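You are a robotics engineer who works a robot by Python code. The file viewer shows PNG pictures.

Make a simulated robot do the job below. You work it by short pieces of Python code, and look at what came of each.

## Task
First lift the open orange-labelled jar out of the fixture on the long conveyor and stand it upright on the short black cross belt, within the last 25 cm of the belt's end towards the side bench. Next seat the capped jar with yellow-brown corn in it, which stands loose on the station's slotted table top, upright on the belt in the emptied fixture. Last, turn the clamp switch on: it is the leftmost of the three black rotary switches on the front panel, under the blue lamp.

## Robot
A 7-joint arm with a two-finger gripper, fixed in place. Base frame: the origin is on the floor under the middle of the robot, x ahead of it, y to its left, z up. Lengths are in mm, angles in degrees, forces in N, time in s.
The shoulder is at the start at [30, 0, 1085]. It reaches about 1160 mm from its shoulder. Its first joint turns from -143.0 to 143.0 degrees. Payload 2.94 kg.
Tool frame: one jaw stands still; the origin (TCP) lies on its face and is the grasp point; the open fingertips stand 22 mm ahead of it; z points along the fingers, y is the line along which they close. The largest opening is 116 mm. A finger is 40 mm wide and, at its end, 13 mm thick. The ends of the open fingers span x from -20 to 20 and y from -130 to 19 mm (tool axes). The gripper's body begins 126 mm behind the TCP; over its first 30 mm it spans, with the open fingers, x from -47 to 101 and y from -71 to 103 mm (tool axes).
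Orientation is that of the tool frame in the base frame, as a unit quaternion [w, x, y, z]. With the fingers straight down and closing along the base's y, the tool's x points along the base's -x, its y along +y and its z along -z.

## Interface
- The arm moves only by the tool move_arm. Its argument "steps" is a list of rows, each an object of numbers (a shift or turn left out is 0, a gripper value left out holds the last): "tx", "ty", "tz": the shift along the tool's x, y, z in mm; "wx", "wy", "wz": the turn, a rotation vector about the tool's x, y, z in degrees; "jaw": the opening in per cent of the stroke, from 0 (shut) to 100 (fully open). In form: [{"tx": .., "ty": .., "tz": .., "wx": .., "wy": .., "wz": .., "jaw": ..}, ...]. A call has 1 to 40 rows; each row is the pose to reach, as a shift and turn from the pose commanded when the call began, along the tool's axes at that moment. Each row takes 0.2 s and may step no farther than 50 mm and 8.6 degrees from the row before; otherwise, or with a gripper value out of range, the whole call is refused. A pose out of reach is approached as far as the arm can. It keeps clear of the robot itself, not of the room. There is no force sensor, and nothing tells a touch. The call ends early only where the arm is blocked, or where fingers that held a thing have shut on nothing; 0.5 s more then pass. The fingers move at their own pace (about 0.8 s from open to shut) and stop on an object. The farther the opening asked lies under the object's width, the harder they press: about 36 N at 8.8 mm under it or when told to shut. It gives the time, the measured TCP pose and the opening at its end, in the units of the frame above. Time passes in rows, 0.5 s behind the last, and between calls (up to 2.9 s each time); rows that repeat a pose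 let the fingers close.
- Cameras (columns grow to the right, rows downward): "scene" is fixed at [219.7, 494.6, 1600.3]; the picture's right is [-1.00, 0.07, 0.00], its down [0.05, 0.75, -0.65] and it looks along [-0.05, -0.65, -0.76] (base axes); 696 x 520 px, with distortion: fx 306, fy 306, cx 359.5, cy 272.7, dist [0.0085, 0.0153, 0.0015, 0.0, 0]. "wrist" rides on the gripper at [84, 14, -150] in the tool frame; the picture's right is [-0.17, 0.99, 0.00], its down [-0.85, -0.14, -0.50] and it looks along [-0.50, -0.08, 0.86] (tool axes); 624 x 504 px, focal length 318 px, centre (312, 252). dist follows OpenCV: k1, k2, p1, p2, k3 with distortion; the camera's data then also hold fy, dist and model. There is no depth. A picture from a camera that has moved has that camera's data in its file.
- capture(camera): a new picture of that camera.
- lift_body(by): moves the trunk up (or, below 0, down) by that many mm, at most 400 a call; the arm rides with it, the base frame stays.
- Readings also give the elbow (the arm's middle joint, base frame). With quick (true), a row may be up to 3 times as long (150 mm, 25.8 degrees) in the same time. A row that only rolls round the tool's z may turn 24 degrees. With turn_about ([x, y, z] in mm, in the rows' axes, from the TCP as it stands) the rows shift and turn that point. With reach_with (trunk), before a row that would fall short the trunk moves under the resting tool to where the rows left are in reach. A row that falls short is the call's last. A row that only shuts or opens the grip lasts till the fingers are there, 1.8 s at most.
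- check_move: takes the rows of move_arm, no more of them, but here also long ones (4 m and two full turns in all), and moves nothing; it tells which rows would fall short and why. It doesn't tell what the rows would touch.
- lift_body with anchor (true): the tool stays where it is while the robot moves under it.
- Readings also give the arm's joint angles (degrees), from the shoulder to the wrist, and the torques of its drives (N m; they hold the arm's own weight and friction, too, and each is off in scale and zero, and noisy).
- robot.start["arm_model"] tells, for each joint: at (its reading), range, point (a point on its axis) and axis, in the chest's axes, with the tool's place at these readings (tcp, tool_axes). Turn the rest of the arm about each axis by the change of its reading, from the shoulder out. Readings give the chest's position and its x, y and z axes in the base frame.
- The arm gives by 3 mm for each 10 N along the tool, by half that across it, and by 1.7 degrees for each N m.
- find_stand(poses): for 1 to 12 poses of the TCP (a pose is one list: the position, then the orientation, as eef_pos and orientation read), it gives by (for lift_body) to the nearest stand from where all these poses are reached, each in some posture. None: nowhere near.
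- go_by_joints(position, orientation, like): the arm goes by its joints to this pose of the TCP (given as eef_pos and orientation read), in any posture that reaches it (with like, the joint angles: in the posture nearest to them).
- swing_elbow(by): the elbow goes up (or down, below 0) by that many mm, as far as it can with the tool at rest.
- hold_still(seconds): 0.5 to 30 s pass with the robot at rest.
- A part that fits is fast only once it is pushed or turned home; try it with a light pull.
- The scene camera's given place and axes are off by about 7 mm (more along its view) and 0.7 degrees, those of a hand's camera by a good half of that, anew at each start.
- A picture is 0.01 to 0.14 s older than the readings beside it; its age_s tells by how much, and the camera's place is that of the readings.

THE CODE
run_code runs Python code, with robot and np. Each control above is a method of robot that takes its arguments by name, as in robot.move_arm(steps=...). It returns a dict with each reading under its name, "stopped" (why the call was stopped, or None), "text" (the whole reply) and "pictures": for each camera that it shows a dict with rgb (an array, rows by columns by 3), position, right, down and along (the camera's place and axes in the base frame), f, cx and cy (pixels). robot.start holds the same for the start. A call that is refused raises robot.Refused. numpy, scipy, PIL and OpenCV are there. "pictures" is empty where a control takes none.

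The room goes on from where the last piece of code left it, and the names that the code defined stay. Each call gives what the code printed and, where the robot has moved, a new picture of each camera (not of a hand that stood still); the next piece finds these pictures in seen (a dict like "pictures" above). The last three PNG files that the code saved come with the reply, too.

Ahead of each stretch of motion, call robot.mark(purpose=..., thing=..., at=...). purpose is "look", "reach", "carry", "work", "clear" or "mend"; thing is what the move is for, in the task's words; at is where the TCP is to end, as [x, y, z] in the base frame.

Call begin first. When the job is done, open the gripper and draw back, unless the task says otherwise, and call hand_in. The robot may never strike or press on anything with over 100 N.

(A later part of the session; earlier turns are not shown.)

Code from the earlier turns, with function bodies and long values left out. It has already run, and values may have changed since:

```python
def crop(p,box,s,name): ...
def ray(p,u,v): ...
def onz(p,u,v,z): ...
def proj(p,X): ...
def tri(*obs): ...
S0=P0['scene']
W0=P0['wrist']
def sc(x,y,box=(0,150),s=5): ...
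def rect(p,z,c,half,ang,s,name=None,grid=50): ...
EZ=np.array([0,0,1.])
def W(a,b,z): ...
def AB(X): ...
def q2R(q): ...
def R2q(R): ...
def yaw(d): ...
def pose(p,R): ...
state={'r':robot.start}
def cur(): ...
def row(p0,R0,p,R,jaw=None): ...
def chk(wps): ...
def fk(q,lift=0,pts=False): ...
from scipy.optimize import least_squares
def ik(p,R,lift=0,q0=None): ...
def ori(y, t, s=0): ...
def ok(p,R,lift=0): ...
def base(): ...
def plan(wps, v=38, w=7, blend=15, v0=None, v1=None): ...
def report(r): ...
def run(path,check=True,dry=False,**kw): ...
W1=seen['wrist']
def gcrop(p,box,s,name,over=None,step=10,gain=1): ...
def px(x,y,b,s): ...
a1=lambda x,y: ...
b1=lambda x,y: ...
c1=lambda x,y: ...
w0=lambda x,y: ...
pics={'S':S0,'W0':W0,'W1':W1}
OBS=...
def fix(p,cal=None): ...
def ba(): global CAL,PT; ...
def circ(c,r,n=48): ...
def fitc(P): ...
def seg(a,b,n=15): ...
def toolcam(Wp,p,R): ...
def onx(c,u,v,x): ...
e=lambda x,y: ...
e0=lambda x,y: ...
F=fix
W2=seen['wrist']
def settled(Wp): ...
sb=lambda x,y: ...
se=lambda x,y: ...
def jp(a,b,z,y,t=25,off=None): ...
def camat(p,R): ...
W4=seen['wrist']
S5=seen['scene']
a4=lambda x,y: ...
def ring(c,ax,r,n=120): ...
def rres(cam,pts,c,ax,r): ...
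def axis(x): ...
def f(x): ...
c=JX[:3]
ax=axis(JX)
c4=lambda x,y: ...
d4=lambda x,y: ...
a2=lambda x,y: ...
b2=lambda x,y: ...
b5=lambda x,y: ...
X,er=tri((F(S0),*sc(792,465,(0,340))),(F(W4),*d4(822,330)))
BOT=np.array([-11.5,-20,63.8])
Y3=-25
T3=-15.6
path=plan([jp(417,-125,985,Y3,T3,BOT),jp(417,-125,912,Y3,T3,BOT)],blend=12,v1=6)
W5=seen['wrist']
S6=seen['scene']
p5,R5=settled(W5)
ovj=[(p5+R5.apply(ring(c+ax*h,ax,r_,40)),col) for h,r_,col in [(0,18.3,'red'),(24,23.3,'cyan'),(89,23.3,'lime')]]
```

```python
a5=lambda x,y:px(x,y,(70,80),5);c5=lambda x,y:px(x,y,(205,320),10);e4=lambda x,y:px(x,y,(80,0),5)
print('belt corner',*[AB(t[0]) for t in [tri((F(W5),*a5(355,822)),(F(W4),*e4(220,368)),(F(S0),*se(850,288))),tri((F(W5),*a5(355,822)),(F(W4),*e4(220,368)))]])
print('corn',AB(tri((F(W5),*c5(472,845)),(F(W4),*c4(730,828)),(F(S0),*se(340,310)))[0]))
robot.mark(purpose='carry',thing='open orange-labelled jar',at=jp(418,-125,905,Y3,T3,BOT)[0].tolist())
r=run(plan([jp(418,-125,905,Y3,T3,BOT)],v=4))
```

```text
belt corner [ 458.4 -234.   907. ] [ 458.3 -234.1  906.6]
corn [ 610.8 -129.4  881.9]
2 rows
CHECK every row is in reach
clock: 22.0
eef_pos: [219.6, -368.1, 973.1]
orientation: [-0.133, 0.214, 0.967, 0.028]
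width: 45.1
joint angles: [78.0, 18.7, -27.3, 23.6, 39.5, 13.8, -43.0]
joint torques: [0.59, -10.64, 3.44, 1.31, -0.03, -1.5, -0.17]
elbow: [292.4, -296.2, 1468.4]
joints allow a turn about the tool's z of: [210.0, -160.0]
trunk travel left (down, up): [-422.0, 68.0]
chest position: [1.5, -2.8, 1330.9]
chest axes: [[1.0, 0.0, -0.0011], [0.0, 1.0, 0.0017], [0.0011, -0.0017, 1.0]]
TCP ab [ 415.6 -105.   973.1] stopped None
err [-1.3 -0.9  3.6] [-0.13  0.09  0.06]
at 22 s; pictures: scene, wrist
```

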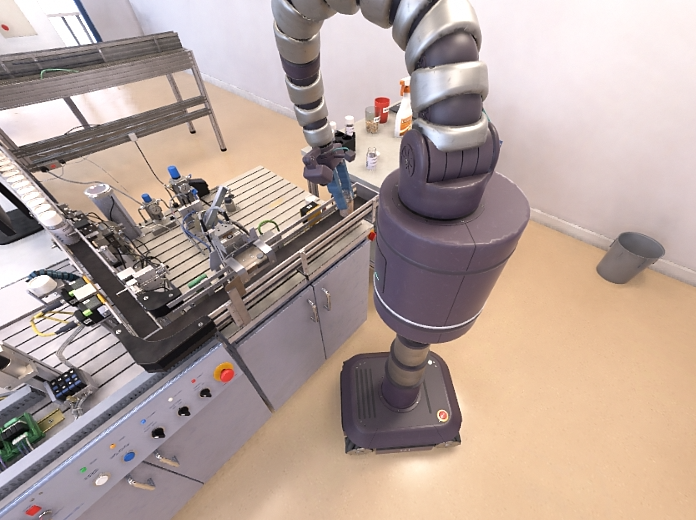

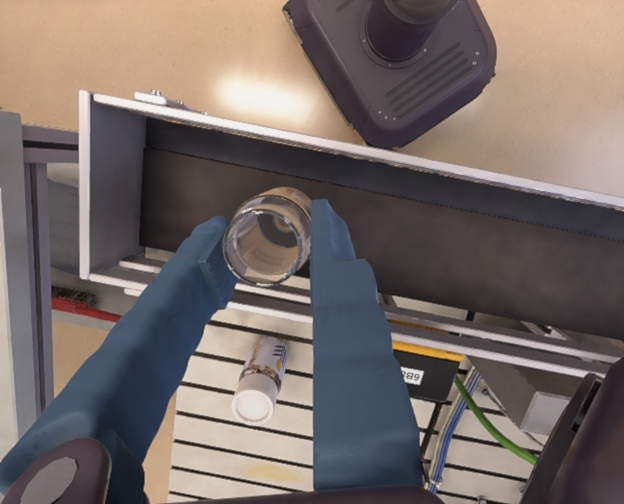

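```python
cap5=[c5(*x) for x in [(266,825),(285,745),(350,690),(450,668),(550,690),(630,745),(680,850),(660,950),(590,1008),(500,1022),(400,1000),(310,935)]]
cap4=[c4(*x) for x in [(600,810),(625,770),(700,750),(780,768),(840,810),(859,860),(825,900),(760,910),(680,893),(620,855)]]
print(fitc([onz(F(W5),*u,882) for u in cap5]),fitc([onz(F(W4),*u,882) for u in cap4]))
CJ=(610.5,-129.3)
ovc=[(circ(W(*CJ,882),21.5),'red'),(circ(W(*CJ,857),22),'cyan'),(circ(W(*CJ,849),23.4),'yellow'),(circ(W(*CJ,784),23.4),'lime')]
gcrop(F(W5),(205,320,315,435),10,'c.png',ovc);gcrop(F(W4),(135,140,225,240),10,'b.png',ovc)
pc,Rc=base()
COFF=np.array([-1.,-22,0])
for y in (0,20,45):
    print(y,end=' ');chk([(pc+[0,0,70],Rc),jp(540,-135,1045,y/2,10,COFF),jp(606,-140,940,y,25,COFF),jp(612,-129,860,y,25,COFF)])
for n,s_,w_ in [('sensor label',(322,405),(408,372))]:
    X,er=tri((F(S0),*se(*s_)),(F(W5),*w_));print(n,AB(X),er)
X,er=tri((F(S0),*se(610,240)),(F(W4),*c4(320,470)));print('motor',AB(X),er)
```

```text
(array([ 610.1, -128.6,  882. ]), np.float64(41.9), np.float64(0.45)) (array([ 612.1, -128.9,  882. ]), np.float64(42.1), np.float64(0.27))
0 every row is in reach
20 every row is in reach
45 every row is in reach
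sensor label [490.4 -22.8 960.9] [0.2, 0.2]
motor [ 554.4 -209.5  898.4] [2.2, 2.2]
at 22 s; pictures: scene, wrist, c.png, b.png
```

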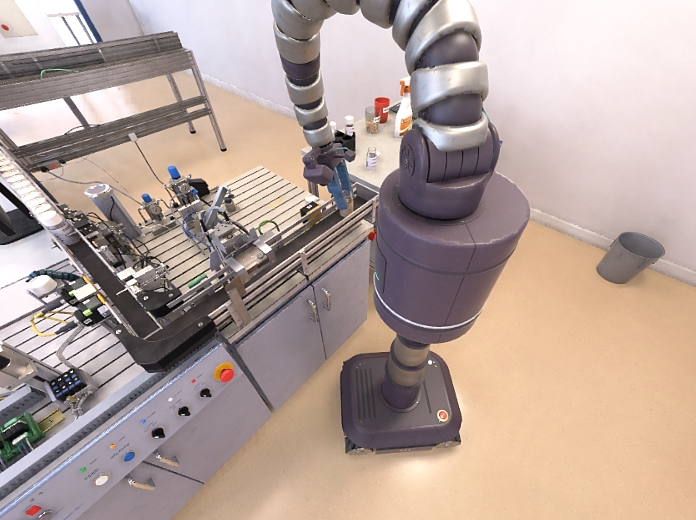

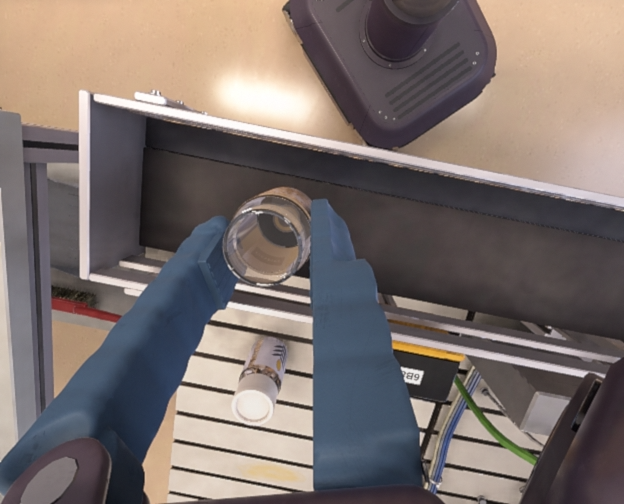

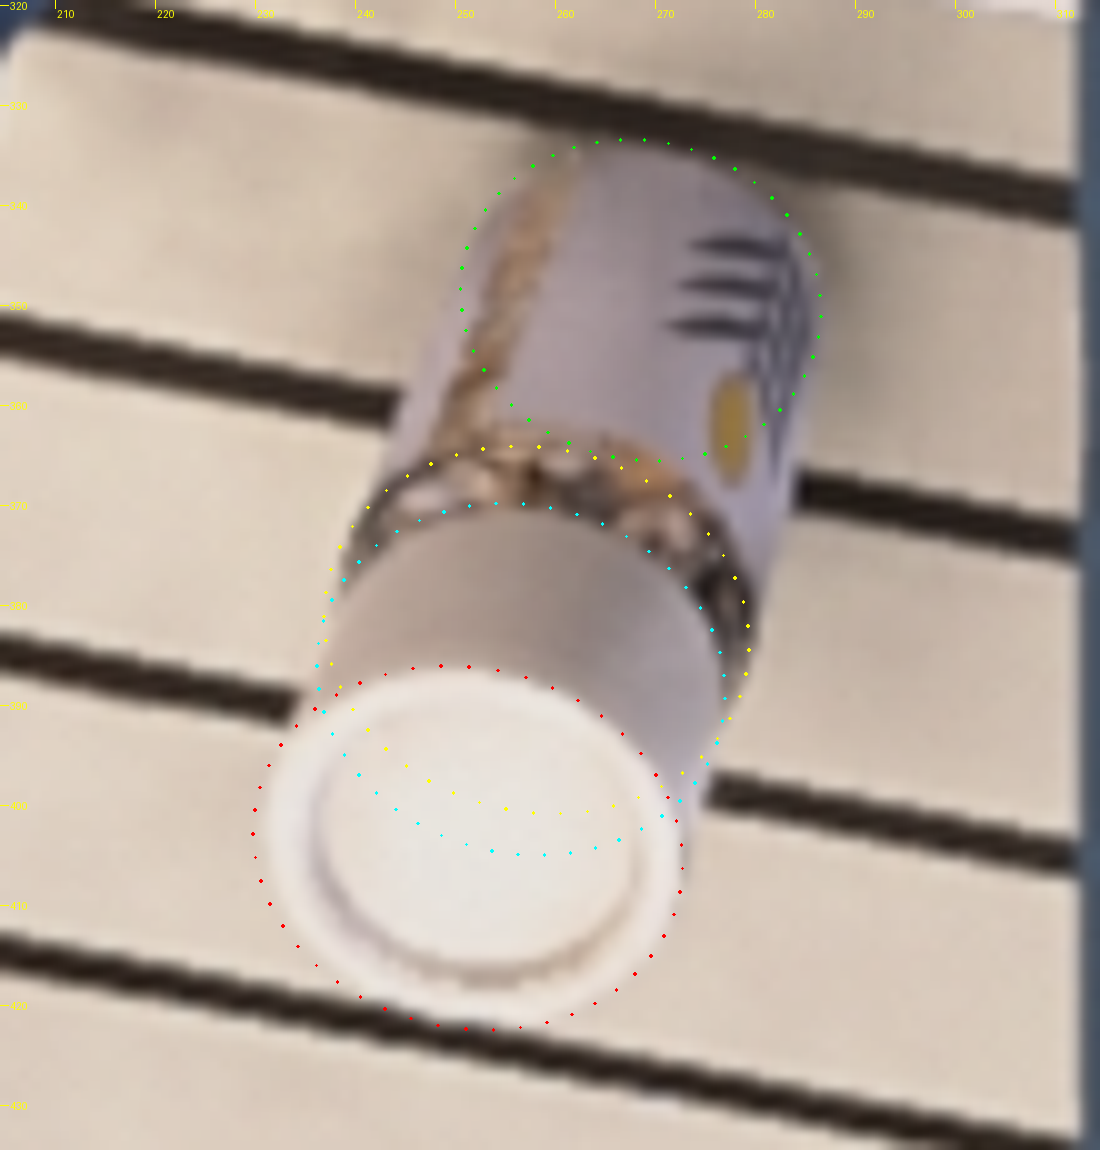

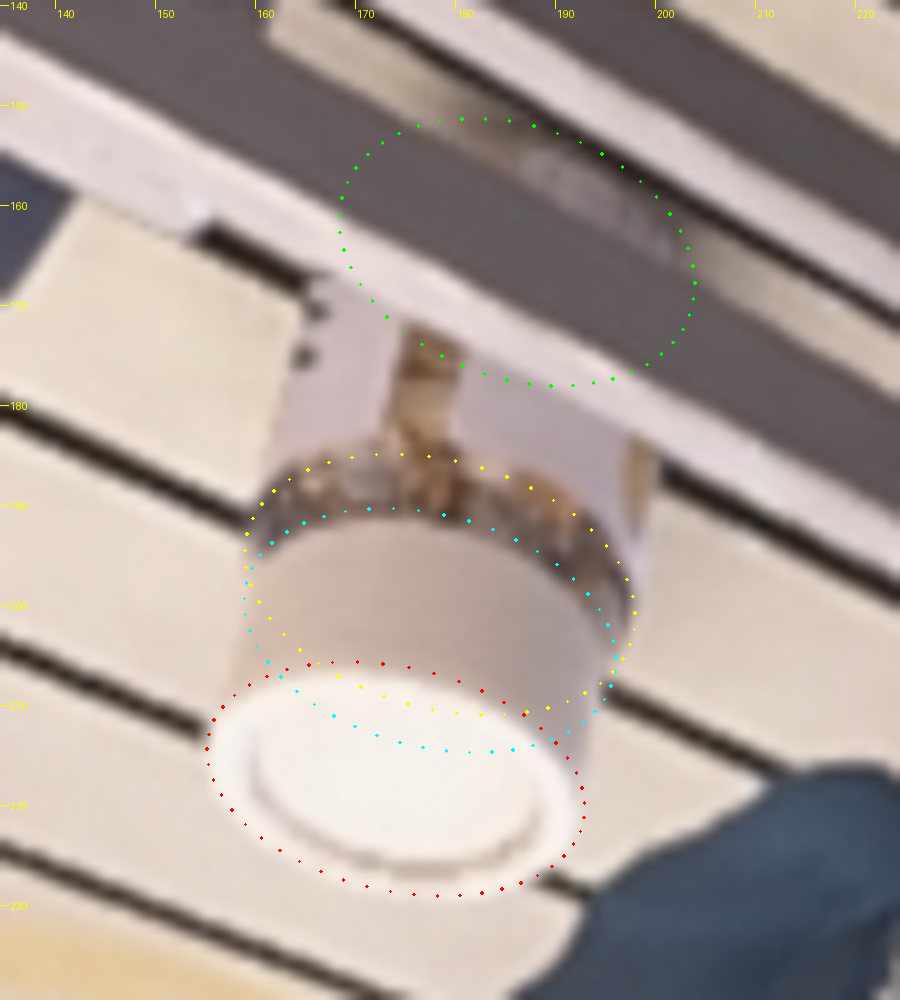

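```python
pc,Rc=base();Y4=55;R4g=ori(Y4,25)
side=Rc.apply([0,6,0])
GC=W(*CJ,876)-R4g.apply([-1,-21.5,0]);PC=GC+R4g.apply([0,7,0])
rel=[(pc+[0,0,2],Rc,40),(pc+[0,0,3],Rc,54)]
sv=dict(state);state['cmd']=(pc+[0,0,3],Rc);state['jaw']=54
p1=plan([(pc+side+[0,0,10],Rc,56),(pc+side+[0,0,85],Rc,57),(*jp(560,-135,1045,38,16,COFF),57),(PC+[0,0,85],R4g,57),(PC+[0,0,12],R4g,57)],blend=8,v=45,w=8,v0=6,v1=8)
state.update(sv);path=rel+p1
box=np.array([[x,y,z] for x in(-47,47) for y in (103,-71) for z in (-126,-180)]+[[101,14,-135]])
for x in path: print(AB(x[0]),AB((x[0]+x[1].apply(box))[np.argmin((x[1].apply(box))[:,2])]))
run(path+[(GC-[0,0,5],R4g,57)],dry=True)
```

```text
[ 416.9 -104.1  971.5] [ 456.    19.7 1080.3]
[ 416.9 -104.1  972.5] [ 456.    19.7 1081.3]
[ 416.  -101.6  977.3] [ 455.1   22.2 1086. ]
[415.  -98.9 987.5] [ 454.1   24.9 1096.3]
[ 414.8  -98.5 1004.3] [ 454.    25.4 1113.1]
[ 414.8  -98.5 1026.9] [ 513.5 -138.1 1135.7]
[ 415.9  -98.8 1051.6] [ 514.6 -137.9 1160.4]
[ 425.6 -101.5 1053.7] [ 524.3 -136.3 1164. ]
[ 438.  -105.  1052.7] [ 536.1 -134.3 1165.2]
[ 451.7 -108.9 1051.6] [ 548.3 -132.3 1166.7]
[ 465.4 -112.8 1050.5] [ 559.8 -130.6 1168.4]
[ 479.  -116.6 1049.4] [ 513.7 -204.3 1168.7]
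[ 492.7 -120.5 1048.3] [ 533.1 -209.6 1164.7]
[ 506.4 -124.3 1047.2] [ 552.9 -214.1 1160.8]
[ 520.1 -128.2 1046.2] [ 572.7 -217.8 1157.2]
[ 533.8 -132.1 1045. ] [ 500.  -260.8 1149.3]
[ 550.4 -133.8 1021.4] [ 531.3 -271.7 1117.5]
[ 568.1 -134.5  988. ] [ 565.8 -279.5 1075.2]
[ 581.5 -135.1  958.6] [ 592.5 -283.6 1038.8]
[ 582.6 -135.1  930. ] [ 594.6 -283.9 1009.7]
[ 582.6 -135.1  908.4] [ 594.6 -283.9  988.1]
[ 582.6 -135.1  894.2] [ 594.6 -283.9  973.9]
[ 582.6 -135.1  887.6] [ 594.6 -283.9  967.2]
24 rows
CHECK every row is in reach
at 22 s; pictures: scene, wrist
```

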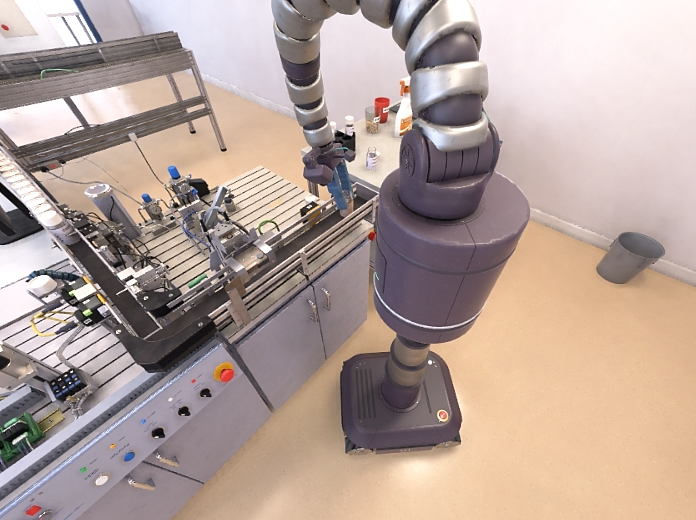

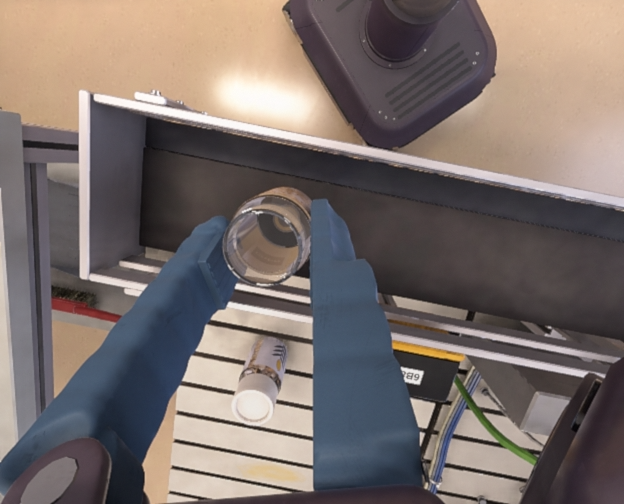

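```python
robot.mark(purpose='clear',thing='open orange-labelled jar',at=(pc+side+[0,0,80]).tolist())
state['jaw']=56
r=run([(pc,Rc,56)]+plan([(pc+side+[0,0,8],Rc,56),(pc+side+[0,0,80],Rc,56)],blend=3,v0=8,v1=20))
if r and r['stopped'] is None:
    robot.mark(purpose='reach',thing='capped jar with yellow-brown corn',at=GC.tolist())
    r=run(plan([(*jp(560,-135,1045,38,16,COFF),56),(PC+[0,0,85],R4g,56),(PC+[0,0,14],R4g,56)],blend=12,v=45,w=8,v0=20,v1=8))
```

```text
6 rows
CHECK every row is in reach
clock: 24.1
eef_pos: [223.4, -363.1, 1051.4]
orientation: [-0.134, 0.214, 0.967, 0.027]
width: 65.0
joint angles: [72.5, 14.9, -24.3, 25.2, 39.6, 16.0, -46.8]
joint torques: [0.05, -17.98, 3.25, 0.09, -0.64, -0.09, -0.09]
elbow: [295.6, -269.2, 1534.1]
joints allow a turn about the tool's z of: [220.0, -160.0]
trunk travel left (down, up): [-422.0, 68.0]
chest position: [1.7, -2.7, 1330.8]
chest axes: [[1.0, 0.0, -0.0012], [0.0, 1.0, 0.0017], [0.0012, -0.0017, 1.0]]
TCP ab [ 414.7  -98.8 1051.4] stopped None
err [-0.1 -0.3  1.9] [-0.22  0.23  0.08]
17 rows
CHECK every row is in reach
clock: 28.6
eef_pos: [314.7, -507.4, 891.0]
orientation: [0.194, -0.449, 0.866, 0.1]
width: 65.0
joint angles: [71.5, 31.0, 0.4, 8.8, 21.3, 22.9, -138.1]
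joint torques: [-0.47, -24.32, -0.32, -2.45, 0.77, 0.28, -0.1]
elbow: [181.0, -469.2, 1334.6]
joints allow a turn about the tool's z of: [310.0, -50.0]
trunk travel left (down, up): [-422.0, 68.0]
chest position: [0.3, -2.9, 1328.0]
chest axes: [[1.0, 0.0, -0.001], [0.0, 1.0, 0.0027], [0.001, -0.0027, 1.0]]
TCP ab [ 581.3 -136.3  891. ] stopped None
err [-1.3 -1.1  1.4] [ 0.15 -0.18 -0.2 ]
at 29 s; pictures: scene, wrist
```

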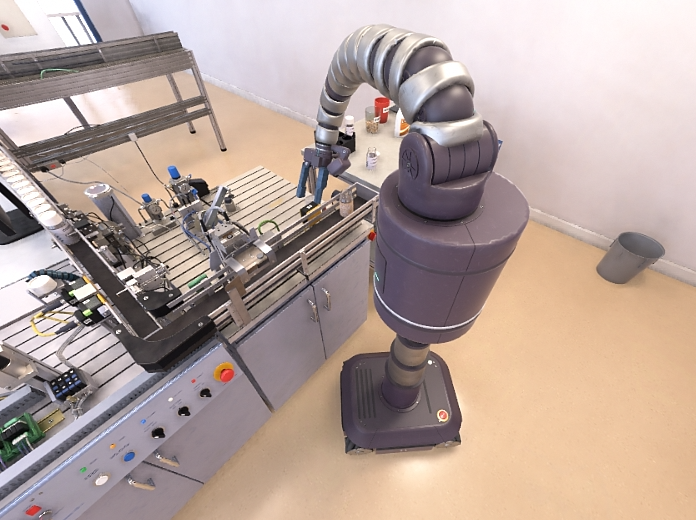

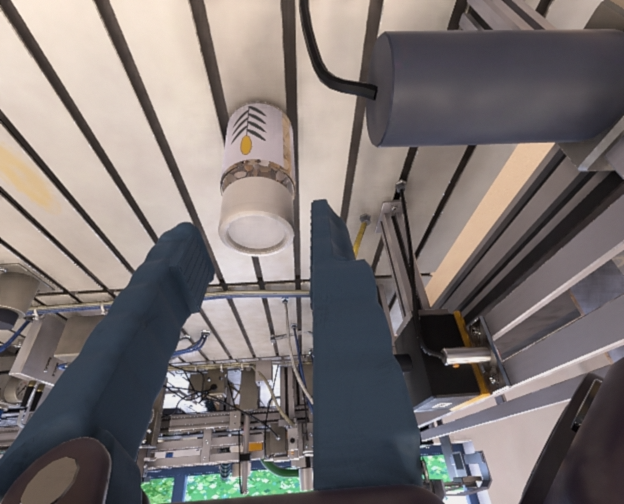

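```python
W6=seen['wrist'];S7=seen['scene'];p6,R6=settled(W6);print(AB(p6))
gcrop(F(W6),(190,90,340,270),7,'a.png',ovc);gcrop(F(S7),(280,140,390,235),11,'b.png')
```

```text
[ 583.2 -135.9  891.6]
at 29 s; pictures: a.png, b.png
```

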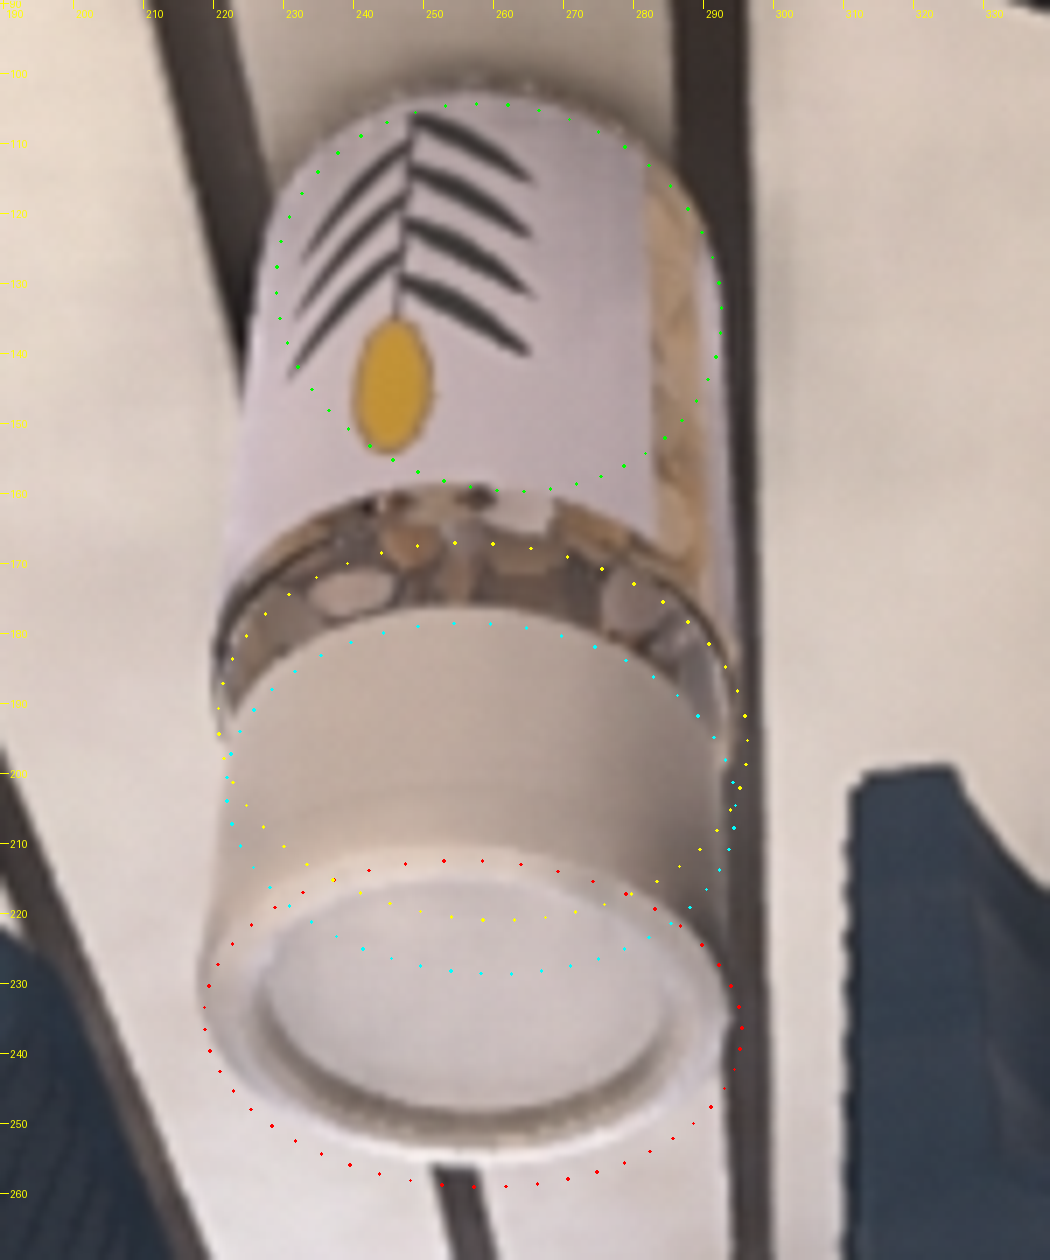

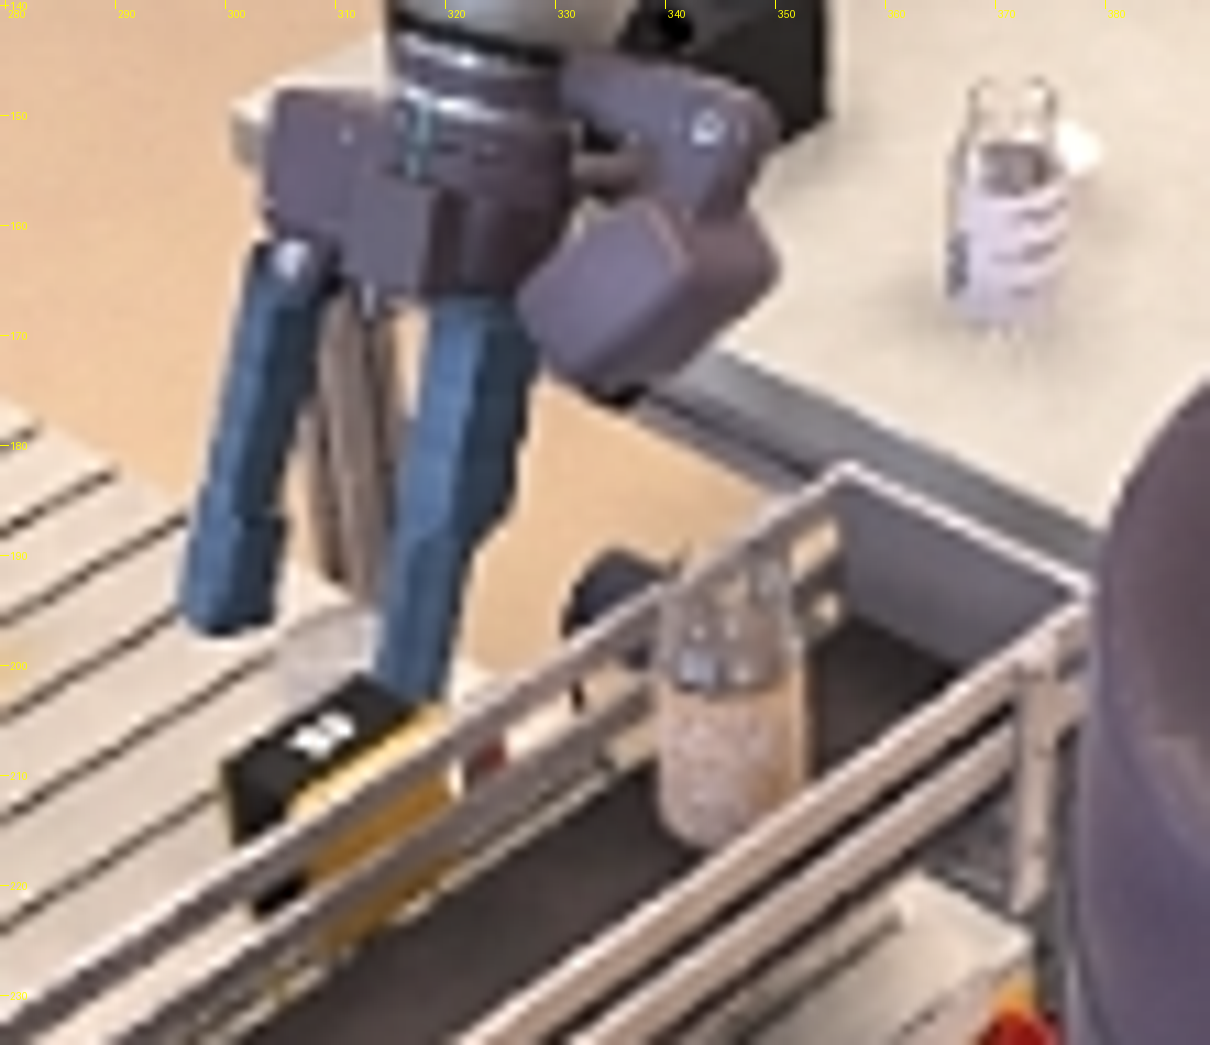

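```python
a6=lambda x,y:px(x,y,(190,90),7)
cap6=[a6(*x) for x in [(197,1000),(225,930),(320,868),(450,845),(580,865),(690,930),(730,1020),(690,1095),(590,1148),(470,1163),(340,1143),(240,1085)]]
def f(x): return np.r_[rres(F(W6),cap6,x[:3],EZ,x[3]),.6*rres(F(W5),cap5,x[:3],EZ,x[3]),.6*rres(F(W4),cap4,x[:3],EZ,x[3])]
s=least_squares(f,np.r_[W(*CJ,882),21.5]);print(AB(s.x[:3]),s.x[3]*2)
cc=fitc([onz(F(W6),*u,s.x[2]) for u in cap6]);print(cc)
CT=W(*cc[0]);print('in tool',R6.inv().apply(CT-p6))
want=CT-[0,0,7]-R4g.apply([-1.5,-17.3,0]);pc,Rc=base();GC=pc+(want-p6)+[0,0,1];print(AB(want),AB(GC))
path=plan([(GC,R4g,54)],v1=4)+[(GC,R4g,27)]
r=run(path)
```

```text
[ 611.8 -129.4  880.4] 42.15118940500485
(array([ 611.2, -129.9,  880.4]), np.float64(42.0), np.float64(0.23))
in tool [  3.79956639 -28.56562116  10.70932537]
[ 594.4 -134.2  872.8] [ 593.8 -133.5  871.7]
4 rows
CHECK every row is in reach
clock: 30.2
eef_pos: [324.3, -512.3, 873.1]
orientation: [0.19, -0.45, 0.867, 0.099]
width: 42.0
joint angles: [70.9, 32.6, 0.4, 6.8, 20.9, 23.7, -136.2]
joint torques: [-0.23, -20.52, -0.54, -1.4, 0.71, -0.16, -0.12]
elbow: [187.3, -465.6, 1313.4]
joints allow a turn about the tool's z of: [310.0, -50.0]
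trunk travel left (down, up): [-422.0, 68.0]
chest position: [0.2, -2.7, 1328.0]
chest axes: [[1.0, 0.0, -0.0009], [0.0, 1.0, 0.0025], [0.0009, -0.0025, 1.0]]
TCP ab [ 591.6 -132.9  873.1] stopped None
err [-2.2  0.6  1.4] [-0.19  0.18 -0.13]
at 30 s; pictures: scene, wrist
```

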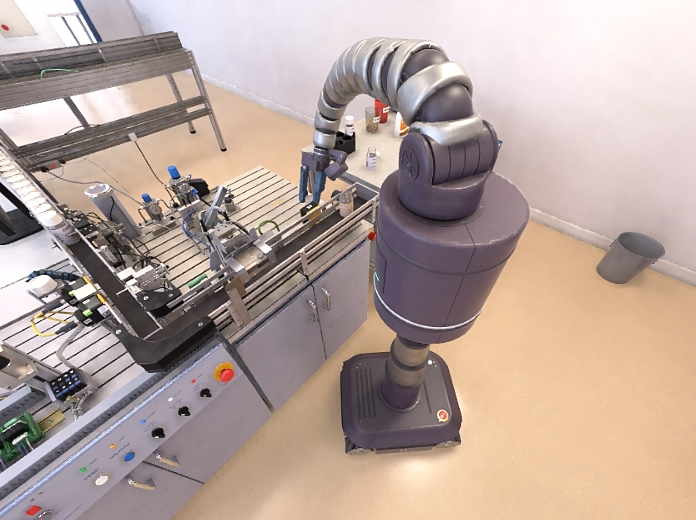

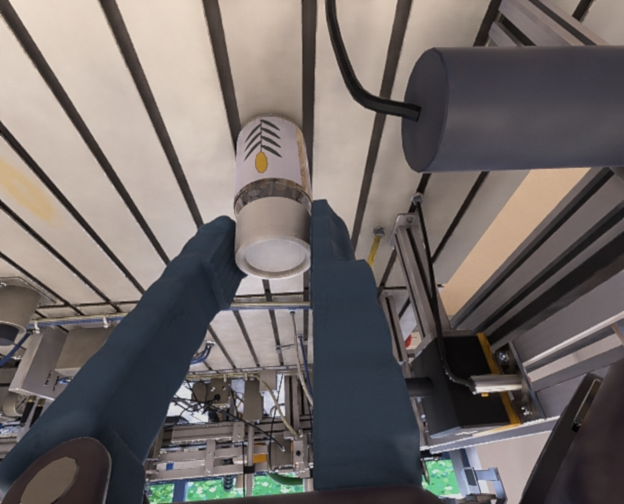

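```python
W7=seen['wrist'];p7,R7=settled(W7);print(AB(p7))
gcrop(F(W1),(0,0,350,220),4,'a.png',gain=1.4);gcrop(F(W2),(0,0,380,290),4,'b.png',gain=1.4);gcrop(F(S5),(90,180,250,315),8,'c.png',gain=1.2)
```

```text
[ 594.8 -131.   873.4]
at 30 s; pictures: a.png, b.png, c.png
```

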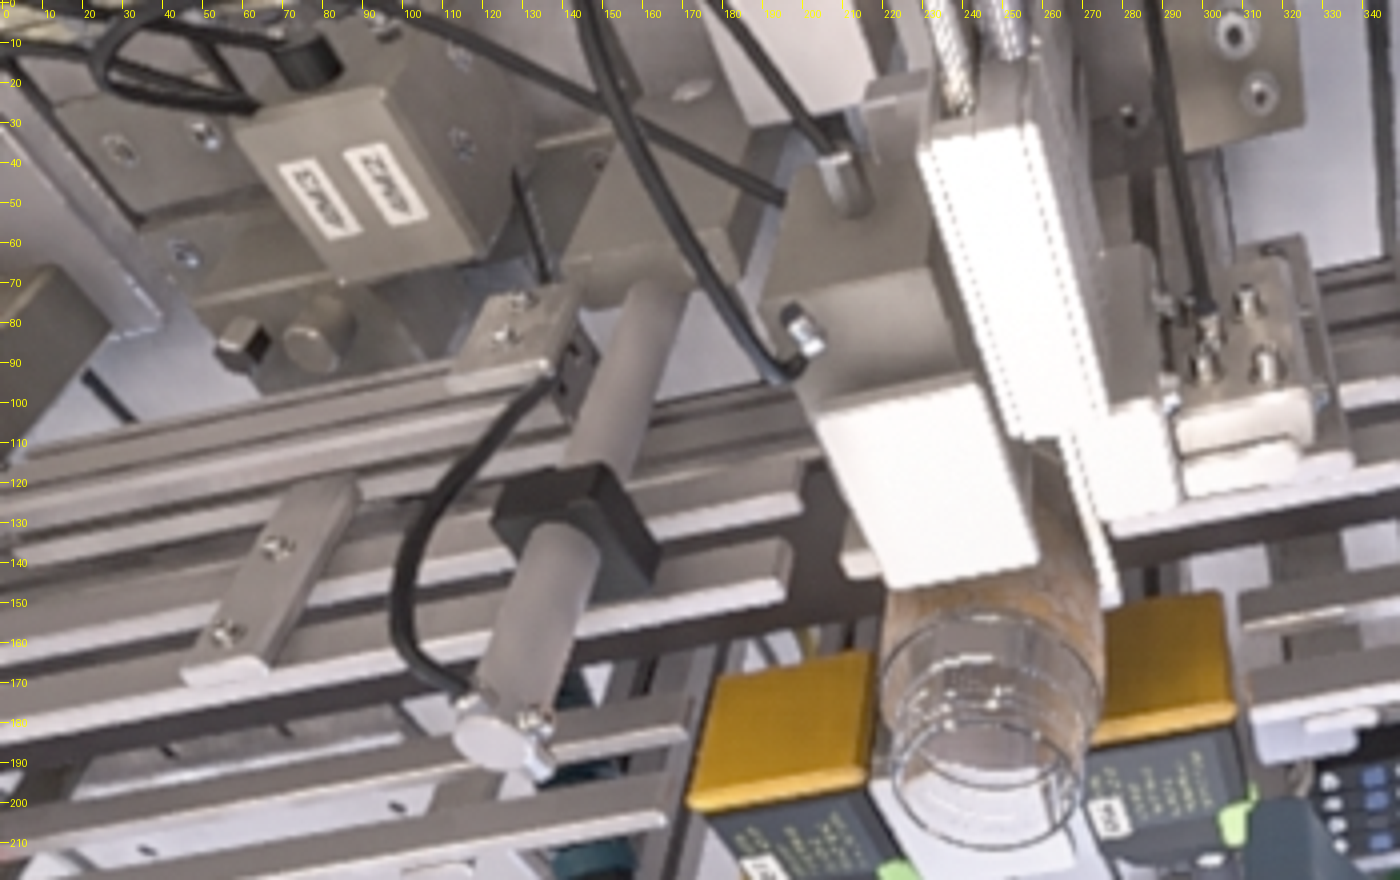

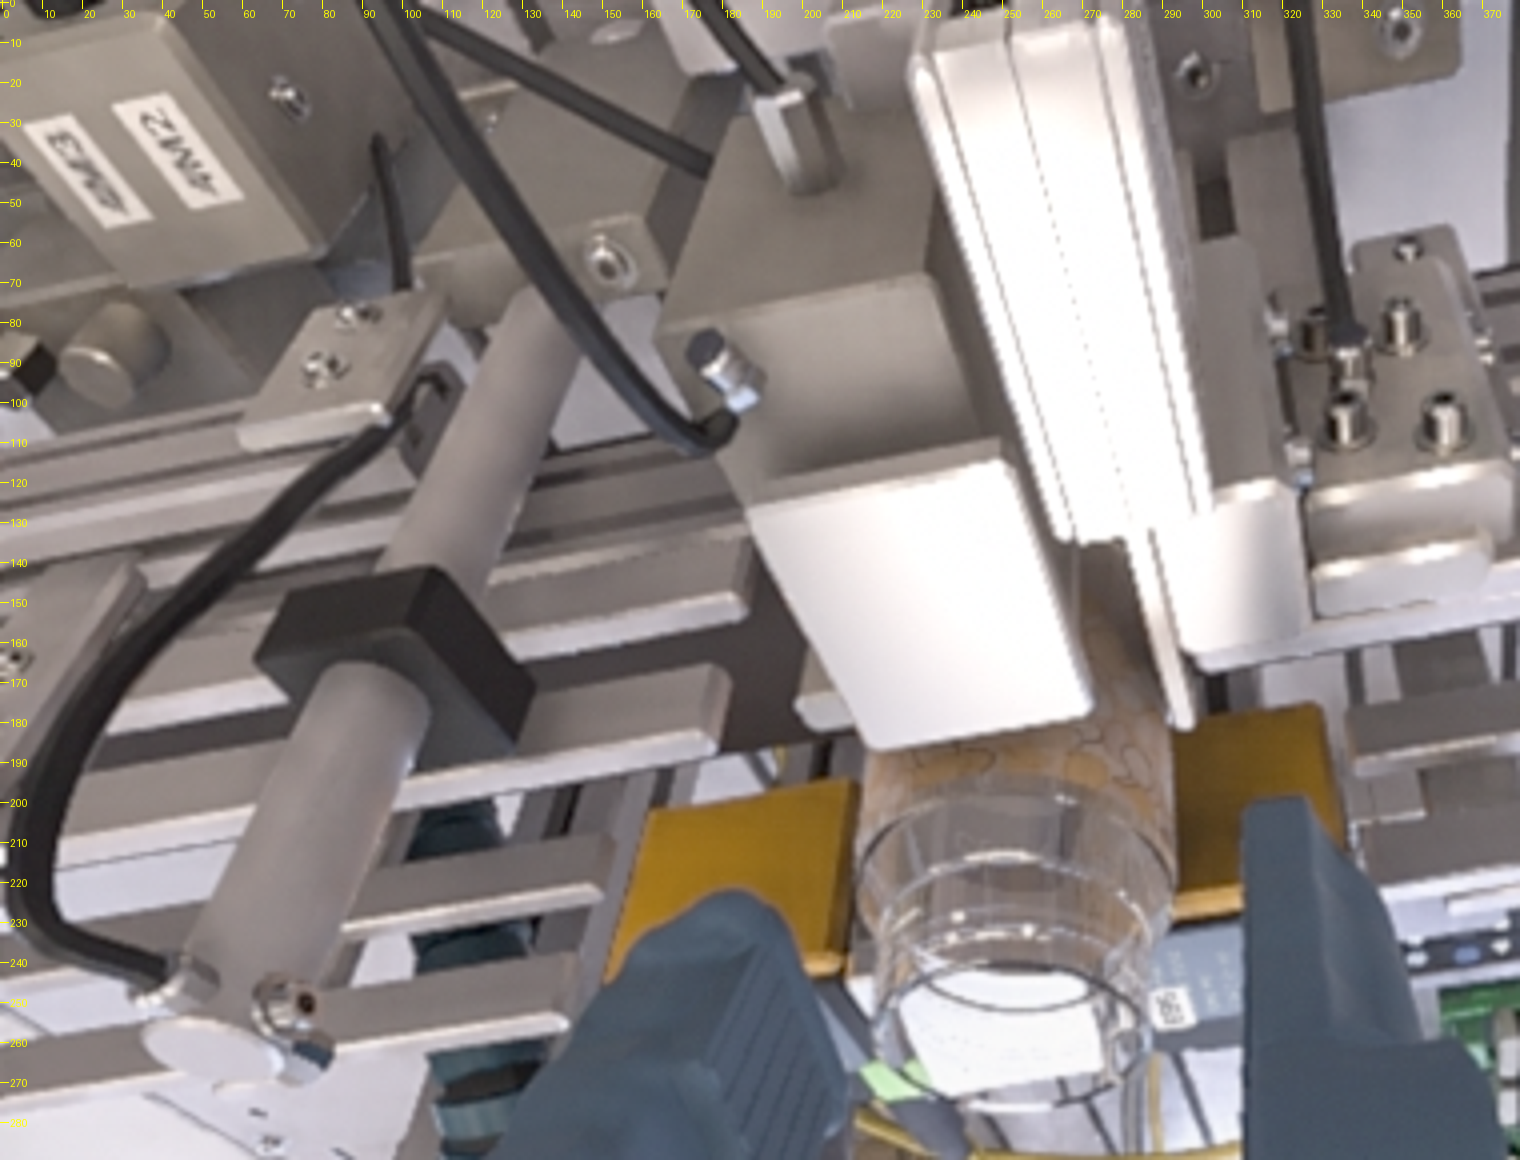

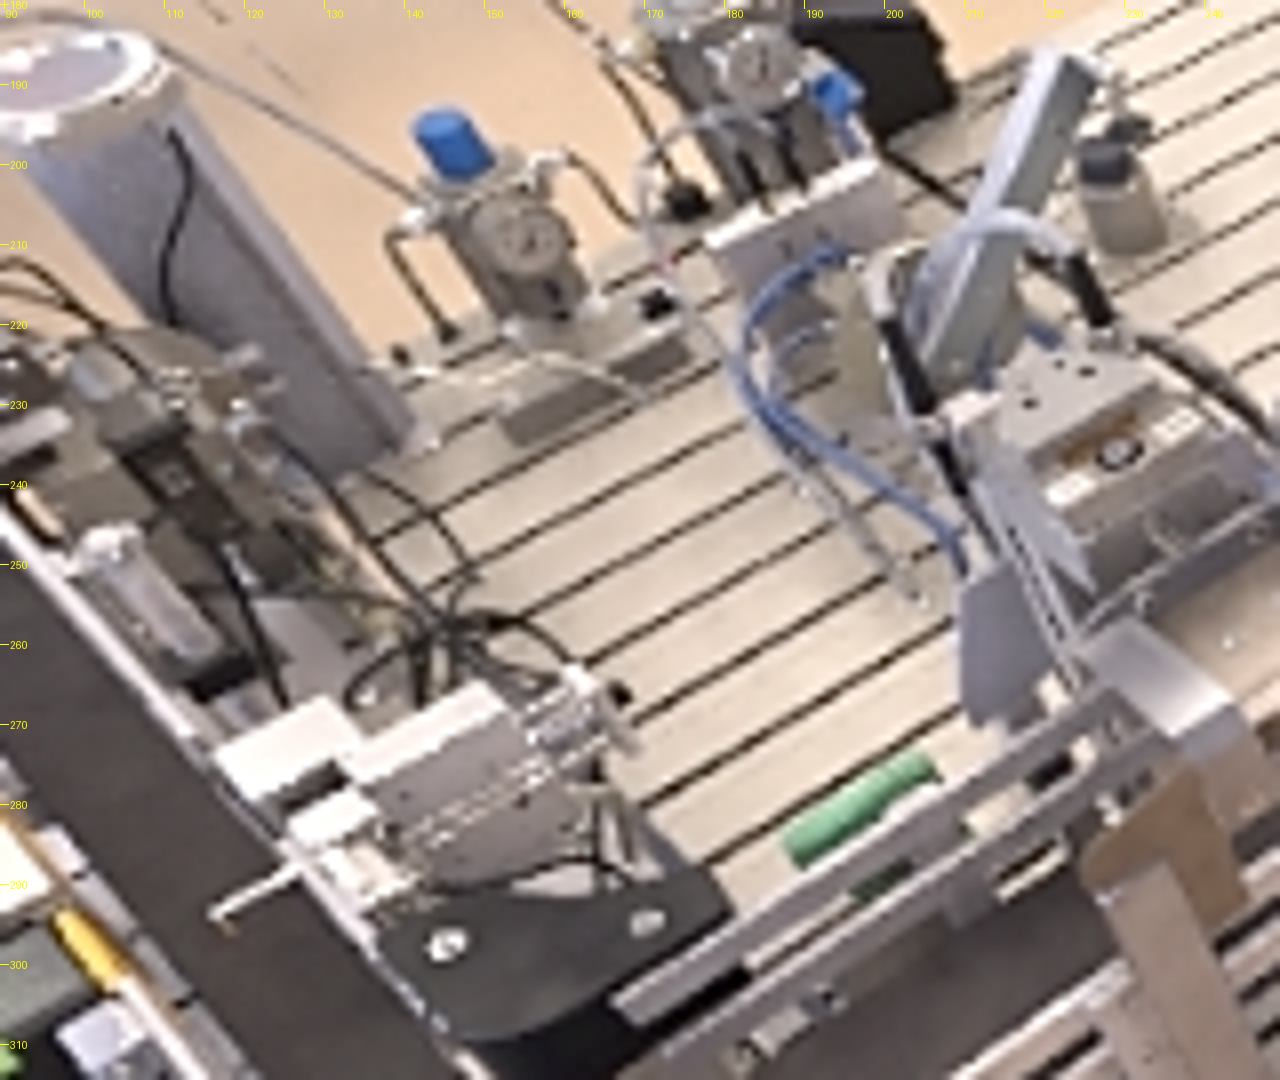

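```python
q4=lambda x,y:px(x,y,(0,0),4);s8=lambda x,y:px(x,y,(90,180),8)
for n,ob in [('rod top',[(W1,q4(490,738)),(W2,q4(212,1052)),(S5,s8(110,545))]),('cyl top',[(W1,q4(922,150)),(W2,q4(912,70)),(S5,s8(482,683))]),('cyl front',[(W1,q4(1015,435)),(W2,q4(1060,540))]),('cable',[(W1,q4(790,375)),(W2,q4(705,447))]),('cable hi',[(S5,s8(490,617)),(W0,w0(478,500))]),('tie',[(S5,s8(880,275)),(W0,w0(310,322))]),('loop',[(S5,s8(925,270)),(W0,w0(265,295))]),('jawblock',[(W1,q4(848,578)),(W2,q4(808,730))])]:
    X,er=tri(*[(F(a),*b) for a,b in ob]);print(n,AB(X),er)
gcrop(F(W7),(200,100,340,290),6,'a.png',[(circ(W(611.2,-129.9,880.4),21),'red'),(circ(W(611.2,-129.9,782),23.2),'lime')])
CB=R7.inv().apply(W(611.2,-129.9,782)-p7);print(CB)
FX=(639.8,557)
wps=[(GC+[0,0,130],R4g),jp(640,0,1030,52,25,CB),jp(655,250,1065,48,25,CB),jp(648,430,1050,45,25,CB),jp(*FX,1020,45,25,CB),jp(*FX,982,45,25,CB)]
path=plan(wps,blend=14,v=45,v0=7,v1=7)
for x in path:print(AB(x[0]+x[1].apply(CB)))
run(path+[(*jp(*FX,z,45,25,CB),27) for z in (950,905)],dry=True)
```

```text
rod top [ 710.9  510.4 1017.1] [0.3, 1.3, 1.2]
cyl top [618.6 455.5 968. ] [0.5, 0.4, 0.3]
cyl front [619.  504.  965.6] [0.3, 0.3]
cable [652.6 484.4 967.9] [0.2, 0.2]
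cable hi [643.  430.3 966.9] [9.5, 9.5]
tie [ 520.2  308.8 1106.4] [5.8, 5.8]
loop [ 525.7  290.9 1096.5] [2.9, 2.9]
jawblock [662.3 529.8 960.8] [0.3, 0.3]
[ 40.00683132 -16.2687832   82.25681769]
[ 610.  -132.1  786.7]
[ 610.  -132.1  800.2]
[ 610.  -132.1  820.6]
[ 610.  -132.1  848. ]
[ 610.1 -132.1  882.3]
[ 612.5 -121.4  918.7]
[619.7 -89.6 948.8]
[627.1 -56.9 978.4]
[ 634.5  -24.2 1008.1]
[ 640.5   11.9 1030.8]
[ 643.4   55.7 1037.8]
[ 646.    99.9 1044. ]
[ 648.7  144.1 1050.2]
[ 651.3  188.4 1056.4]
[ 653.9  232.6 1062.4]
[ 653.9  277.  1062.7]
[ 652.2  321.5 1059. ]
[ 650.5  366.  1055.3]
[ 648.7  410.5 1051.5]
[ 646.4  454.5 1044.2]
[ 643.8  494.7 1034.7]
[ 641.7  528.  1026.8]
[ 640.2  550.3 1017.1]
[ 639.8  556.4 1001.4]
[639.8 556.9 988.4]
[639.8 557.  982. ]
28 rows
CHECK every row is in reach
at 30 s; pictures: scene, wrist, a.png
```

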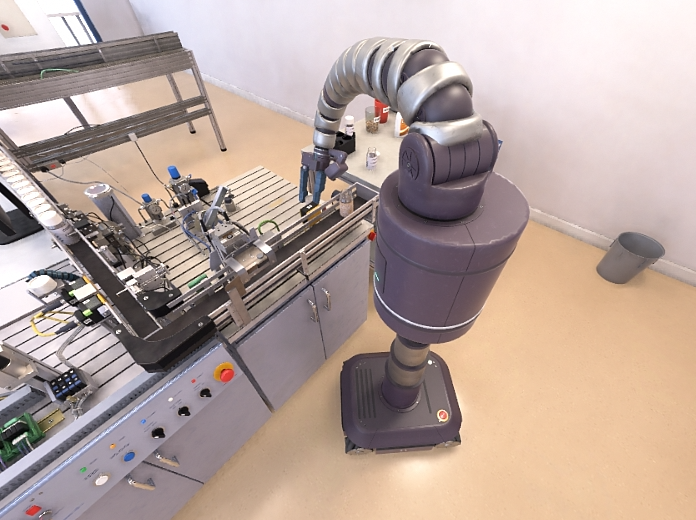

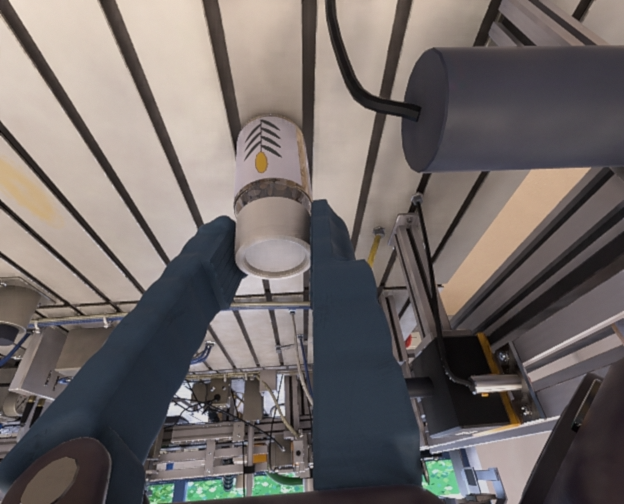

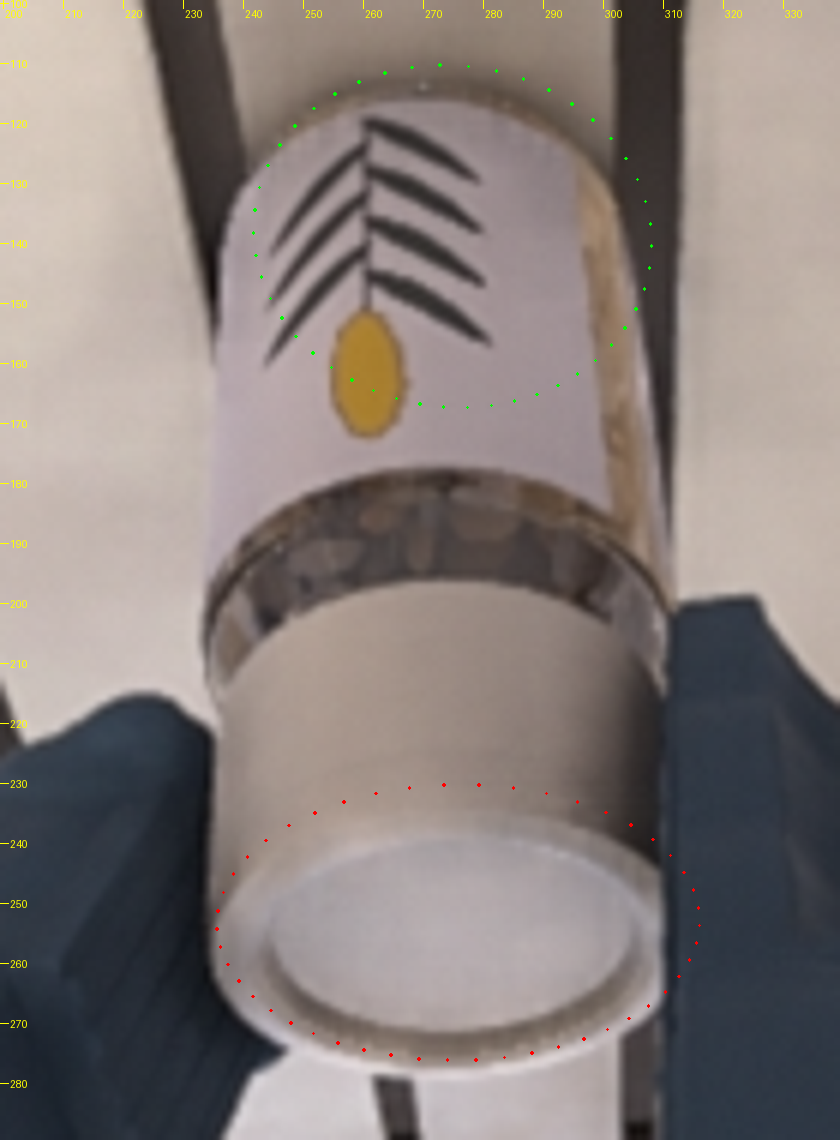

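```python
robot.mark(purpose='carry',thing='capped jar with yellow-brown corn',at=jp(*FX,909,45,25,CB)[0].tolist())
CB=np.array([38,-18.5,82.5])
wps=[(GC+[0,0,130],R4g),jp(640,0,1030,52,25,CB),jp(655,250,1065,48,25,CB),jp(645,430,1050,45,25,CB),jp(*FX,1020,45,25,CB),jp(*FX,980,45,25,CB)]
r=run(plan(wps,blend=14,v=45,v0=7,v1=7))
```

```text
26 rows
CHECK every row is in reach
clock: 36.6
eef_pos: [833.3, -44.8, 1072.1]
orientation: [0.199, -0.374, 0.902, 0.084]
width: 42.0
joint angles: [26.2, 32.0, -9.8, -1.6, 18.0, 25.2, -54.1]
joint torques: [0.68, -29.95, -0.76, -9.72, 1.33, -0.4, -0.18]
elbow: [512.6, -124.5, 1388.7]
joints allow a turn about the tool's z of: [230.0, -120.0]
trunk travel left (down, up): [-422.0, 68.0]
chest position: [3.7, -0.3, 1327.8]
chest axes: [[1.0, 0.0, -0.0028], [0.0, 1.0, 0.0007], [0.0028, -0.0007, 1.0]]
TCP ab [ 620.9  557.6 1072.1] stopped None
err [-0.4  1.   1.3] [0.07 0.15 0.08]
at 37 s; pictures: scene, wrist
```

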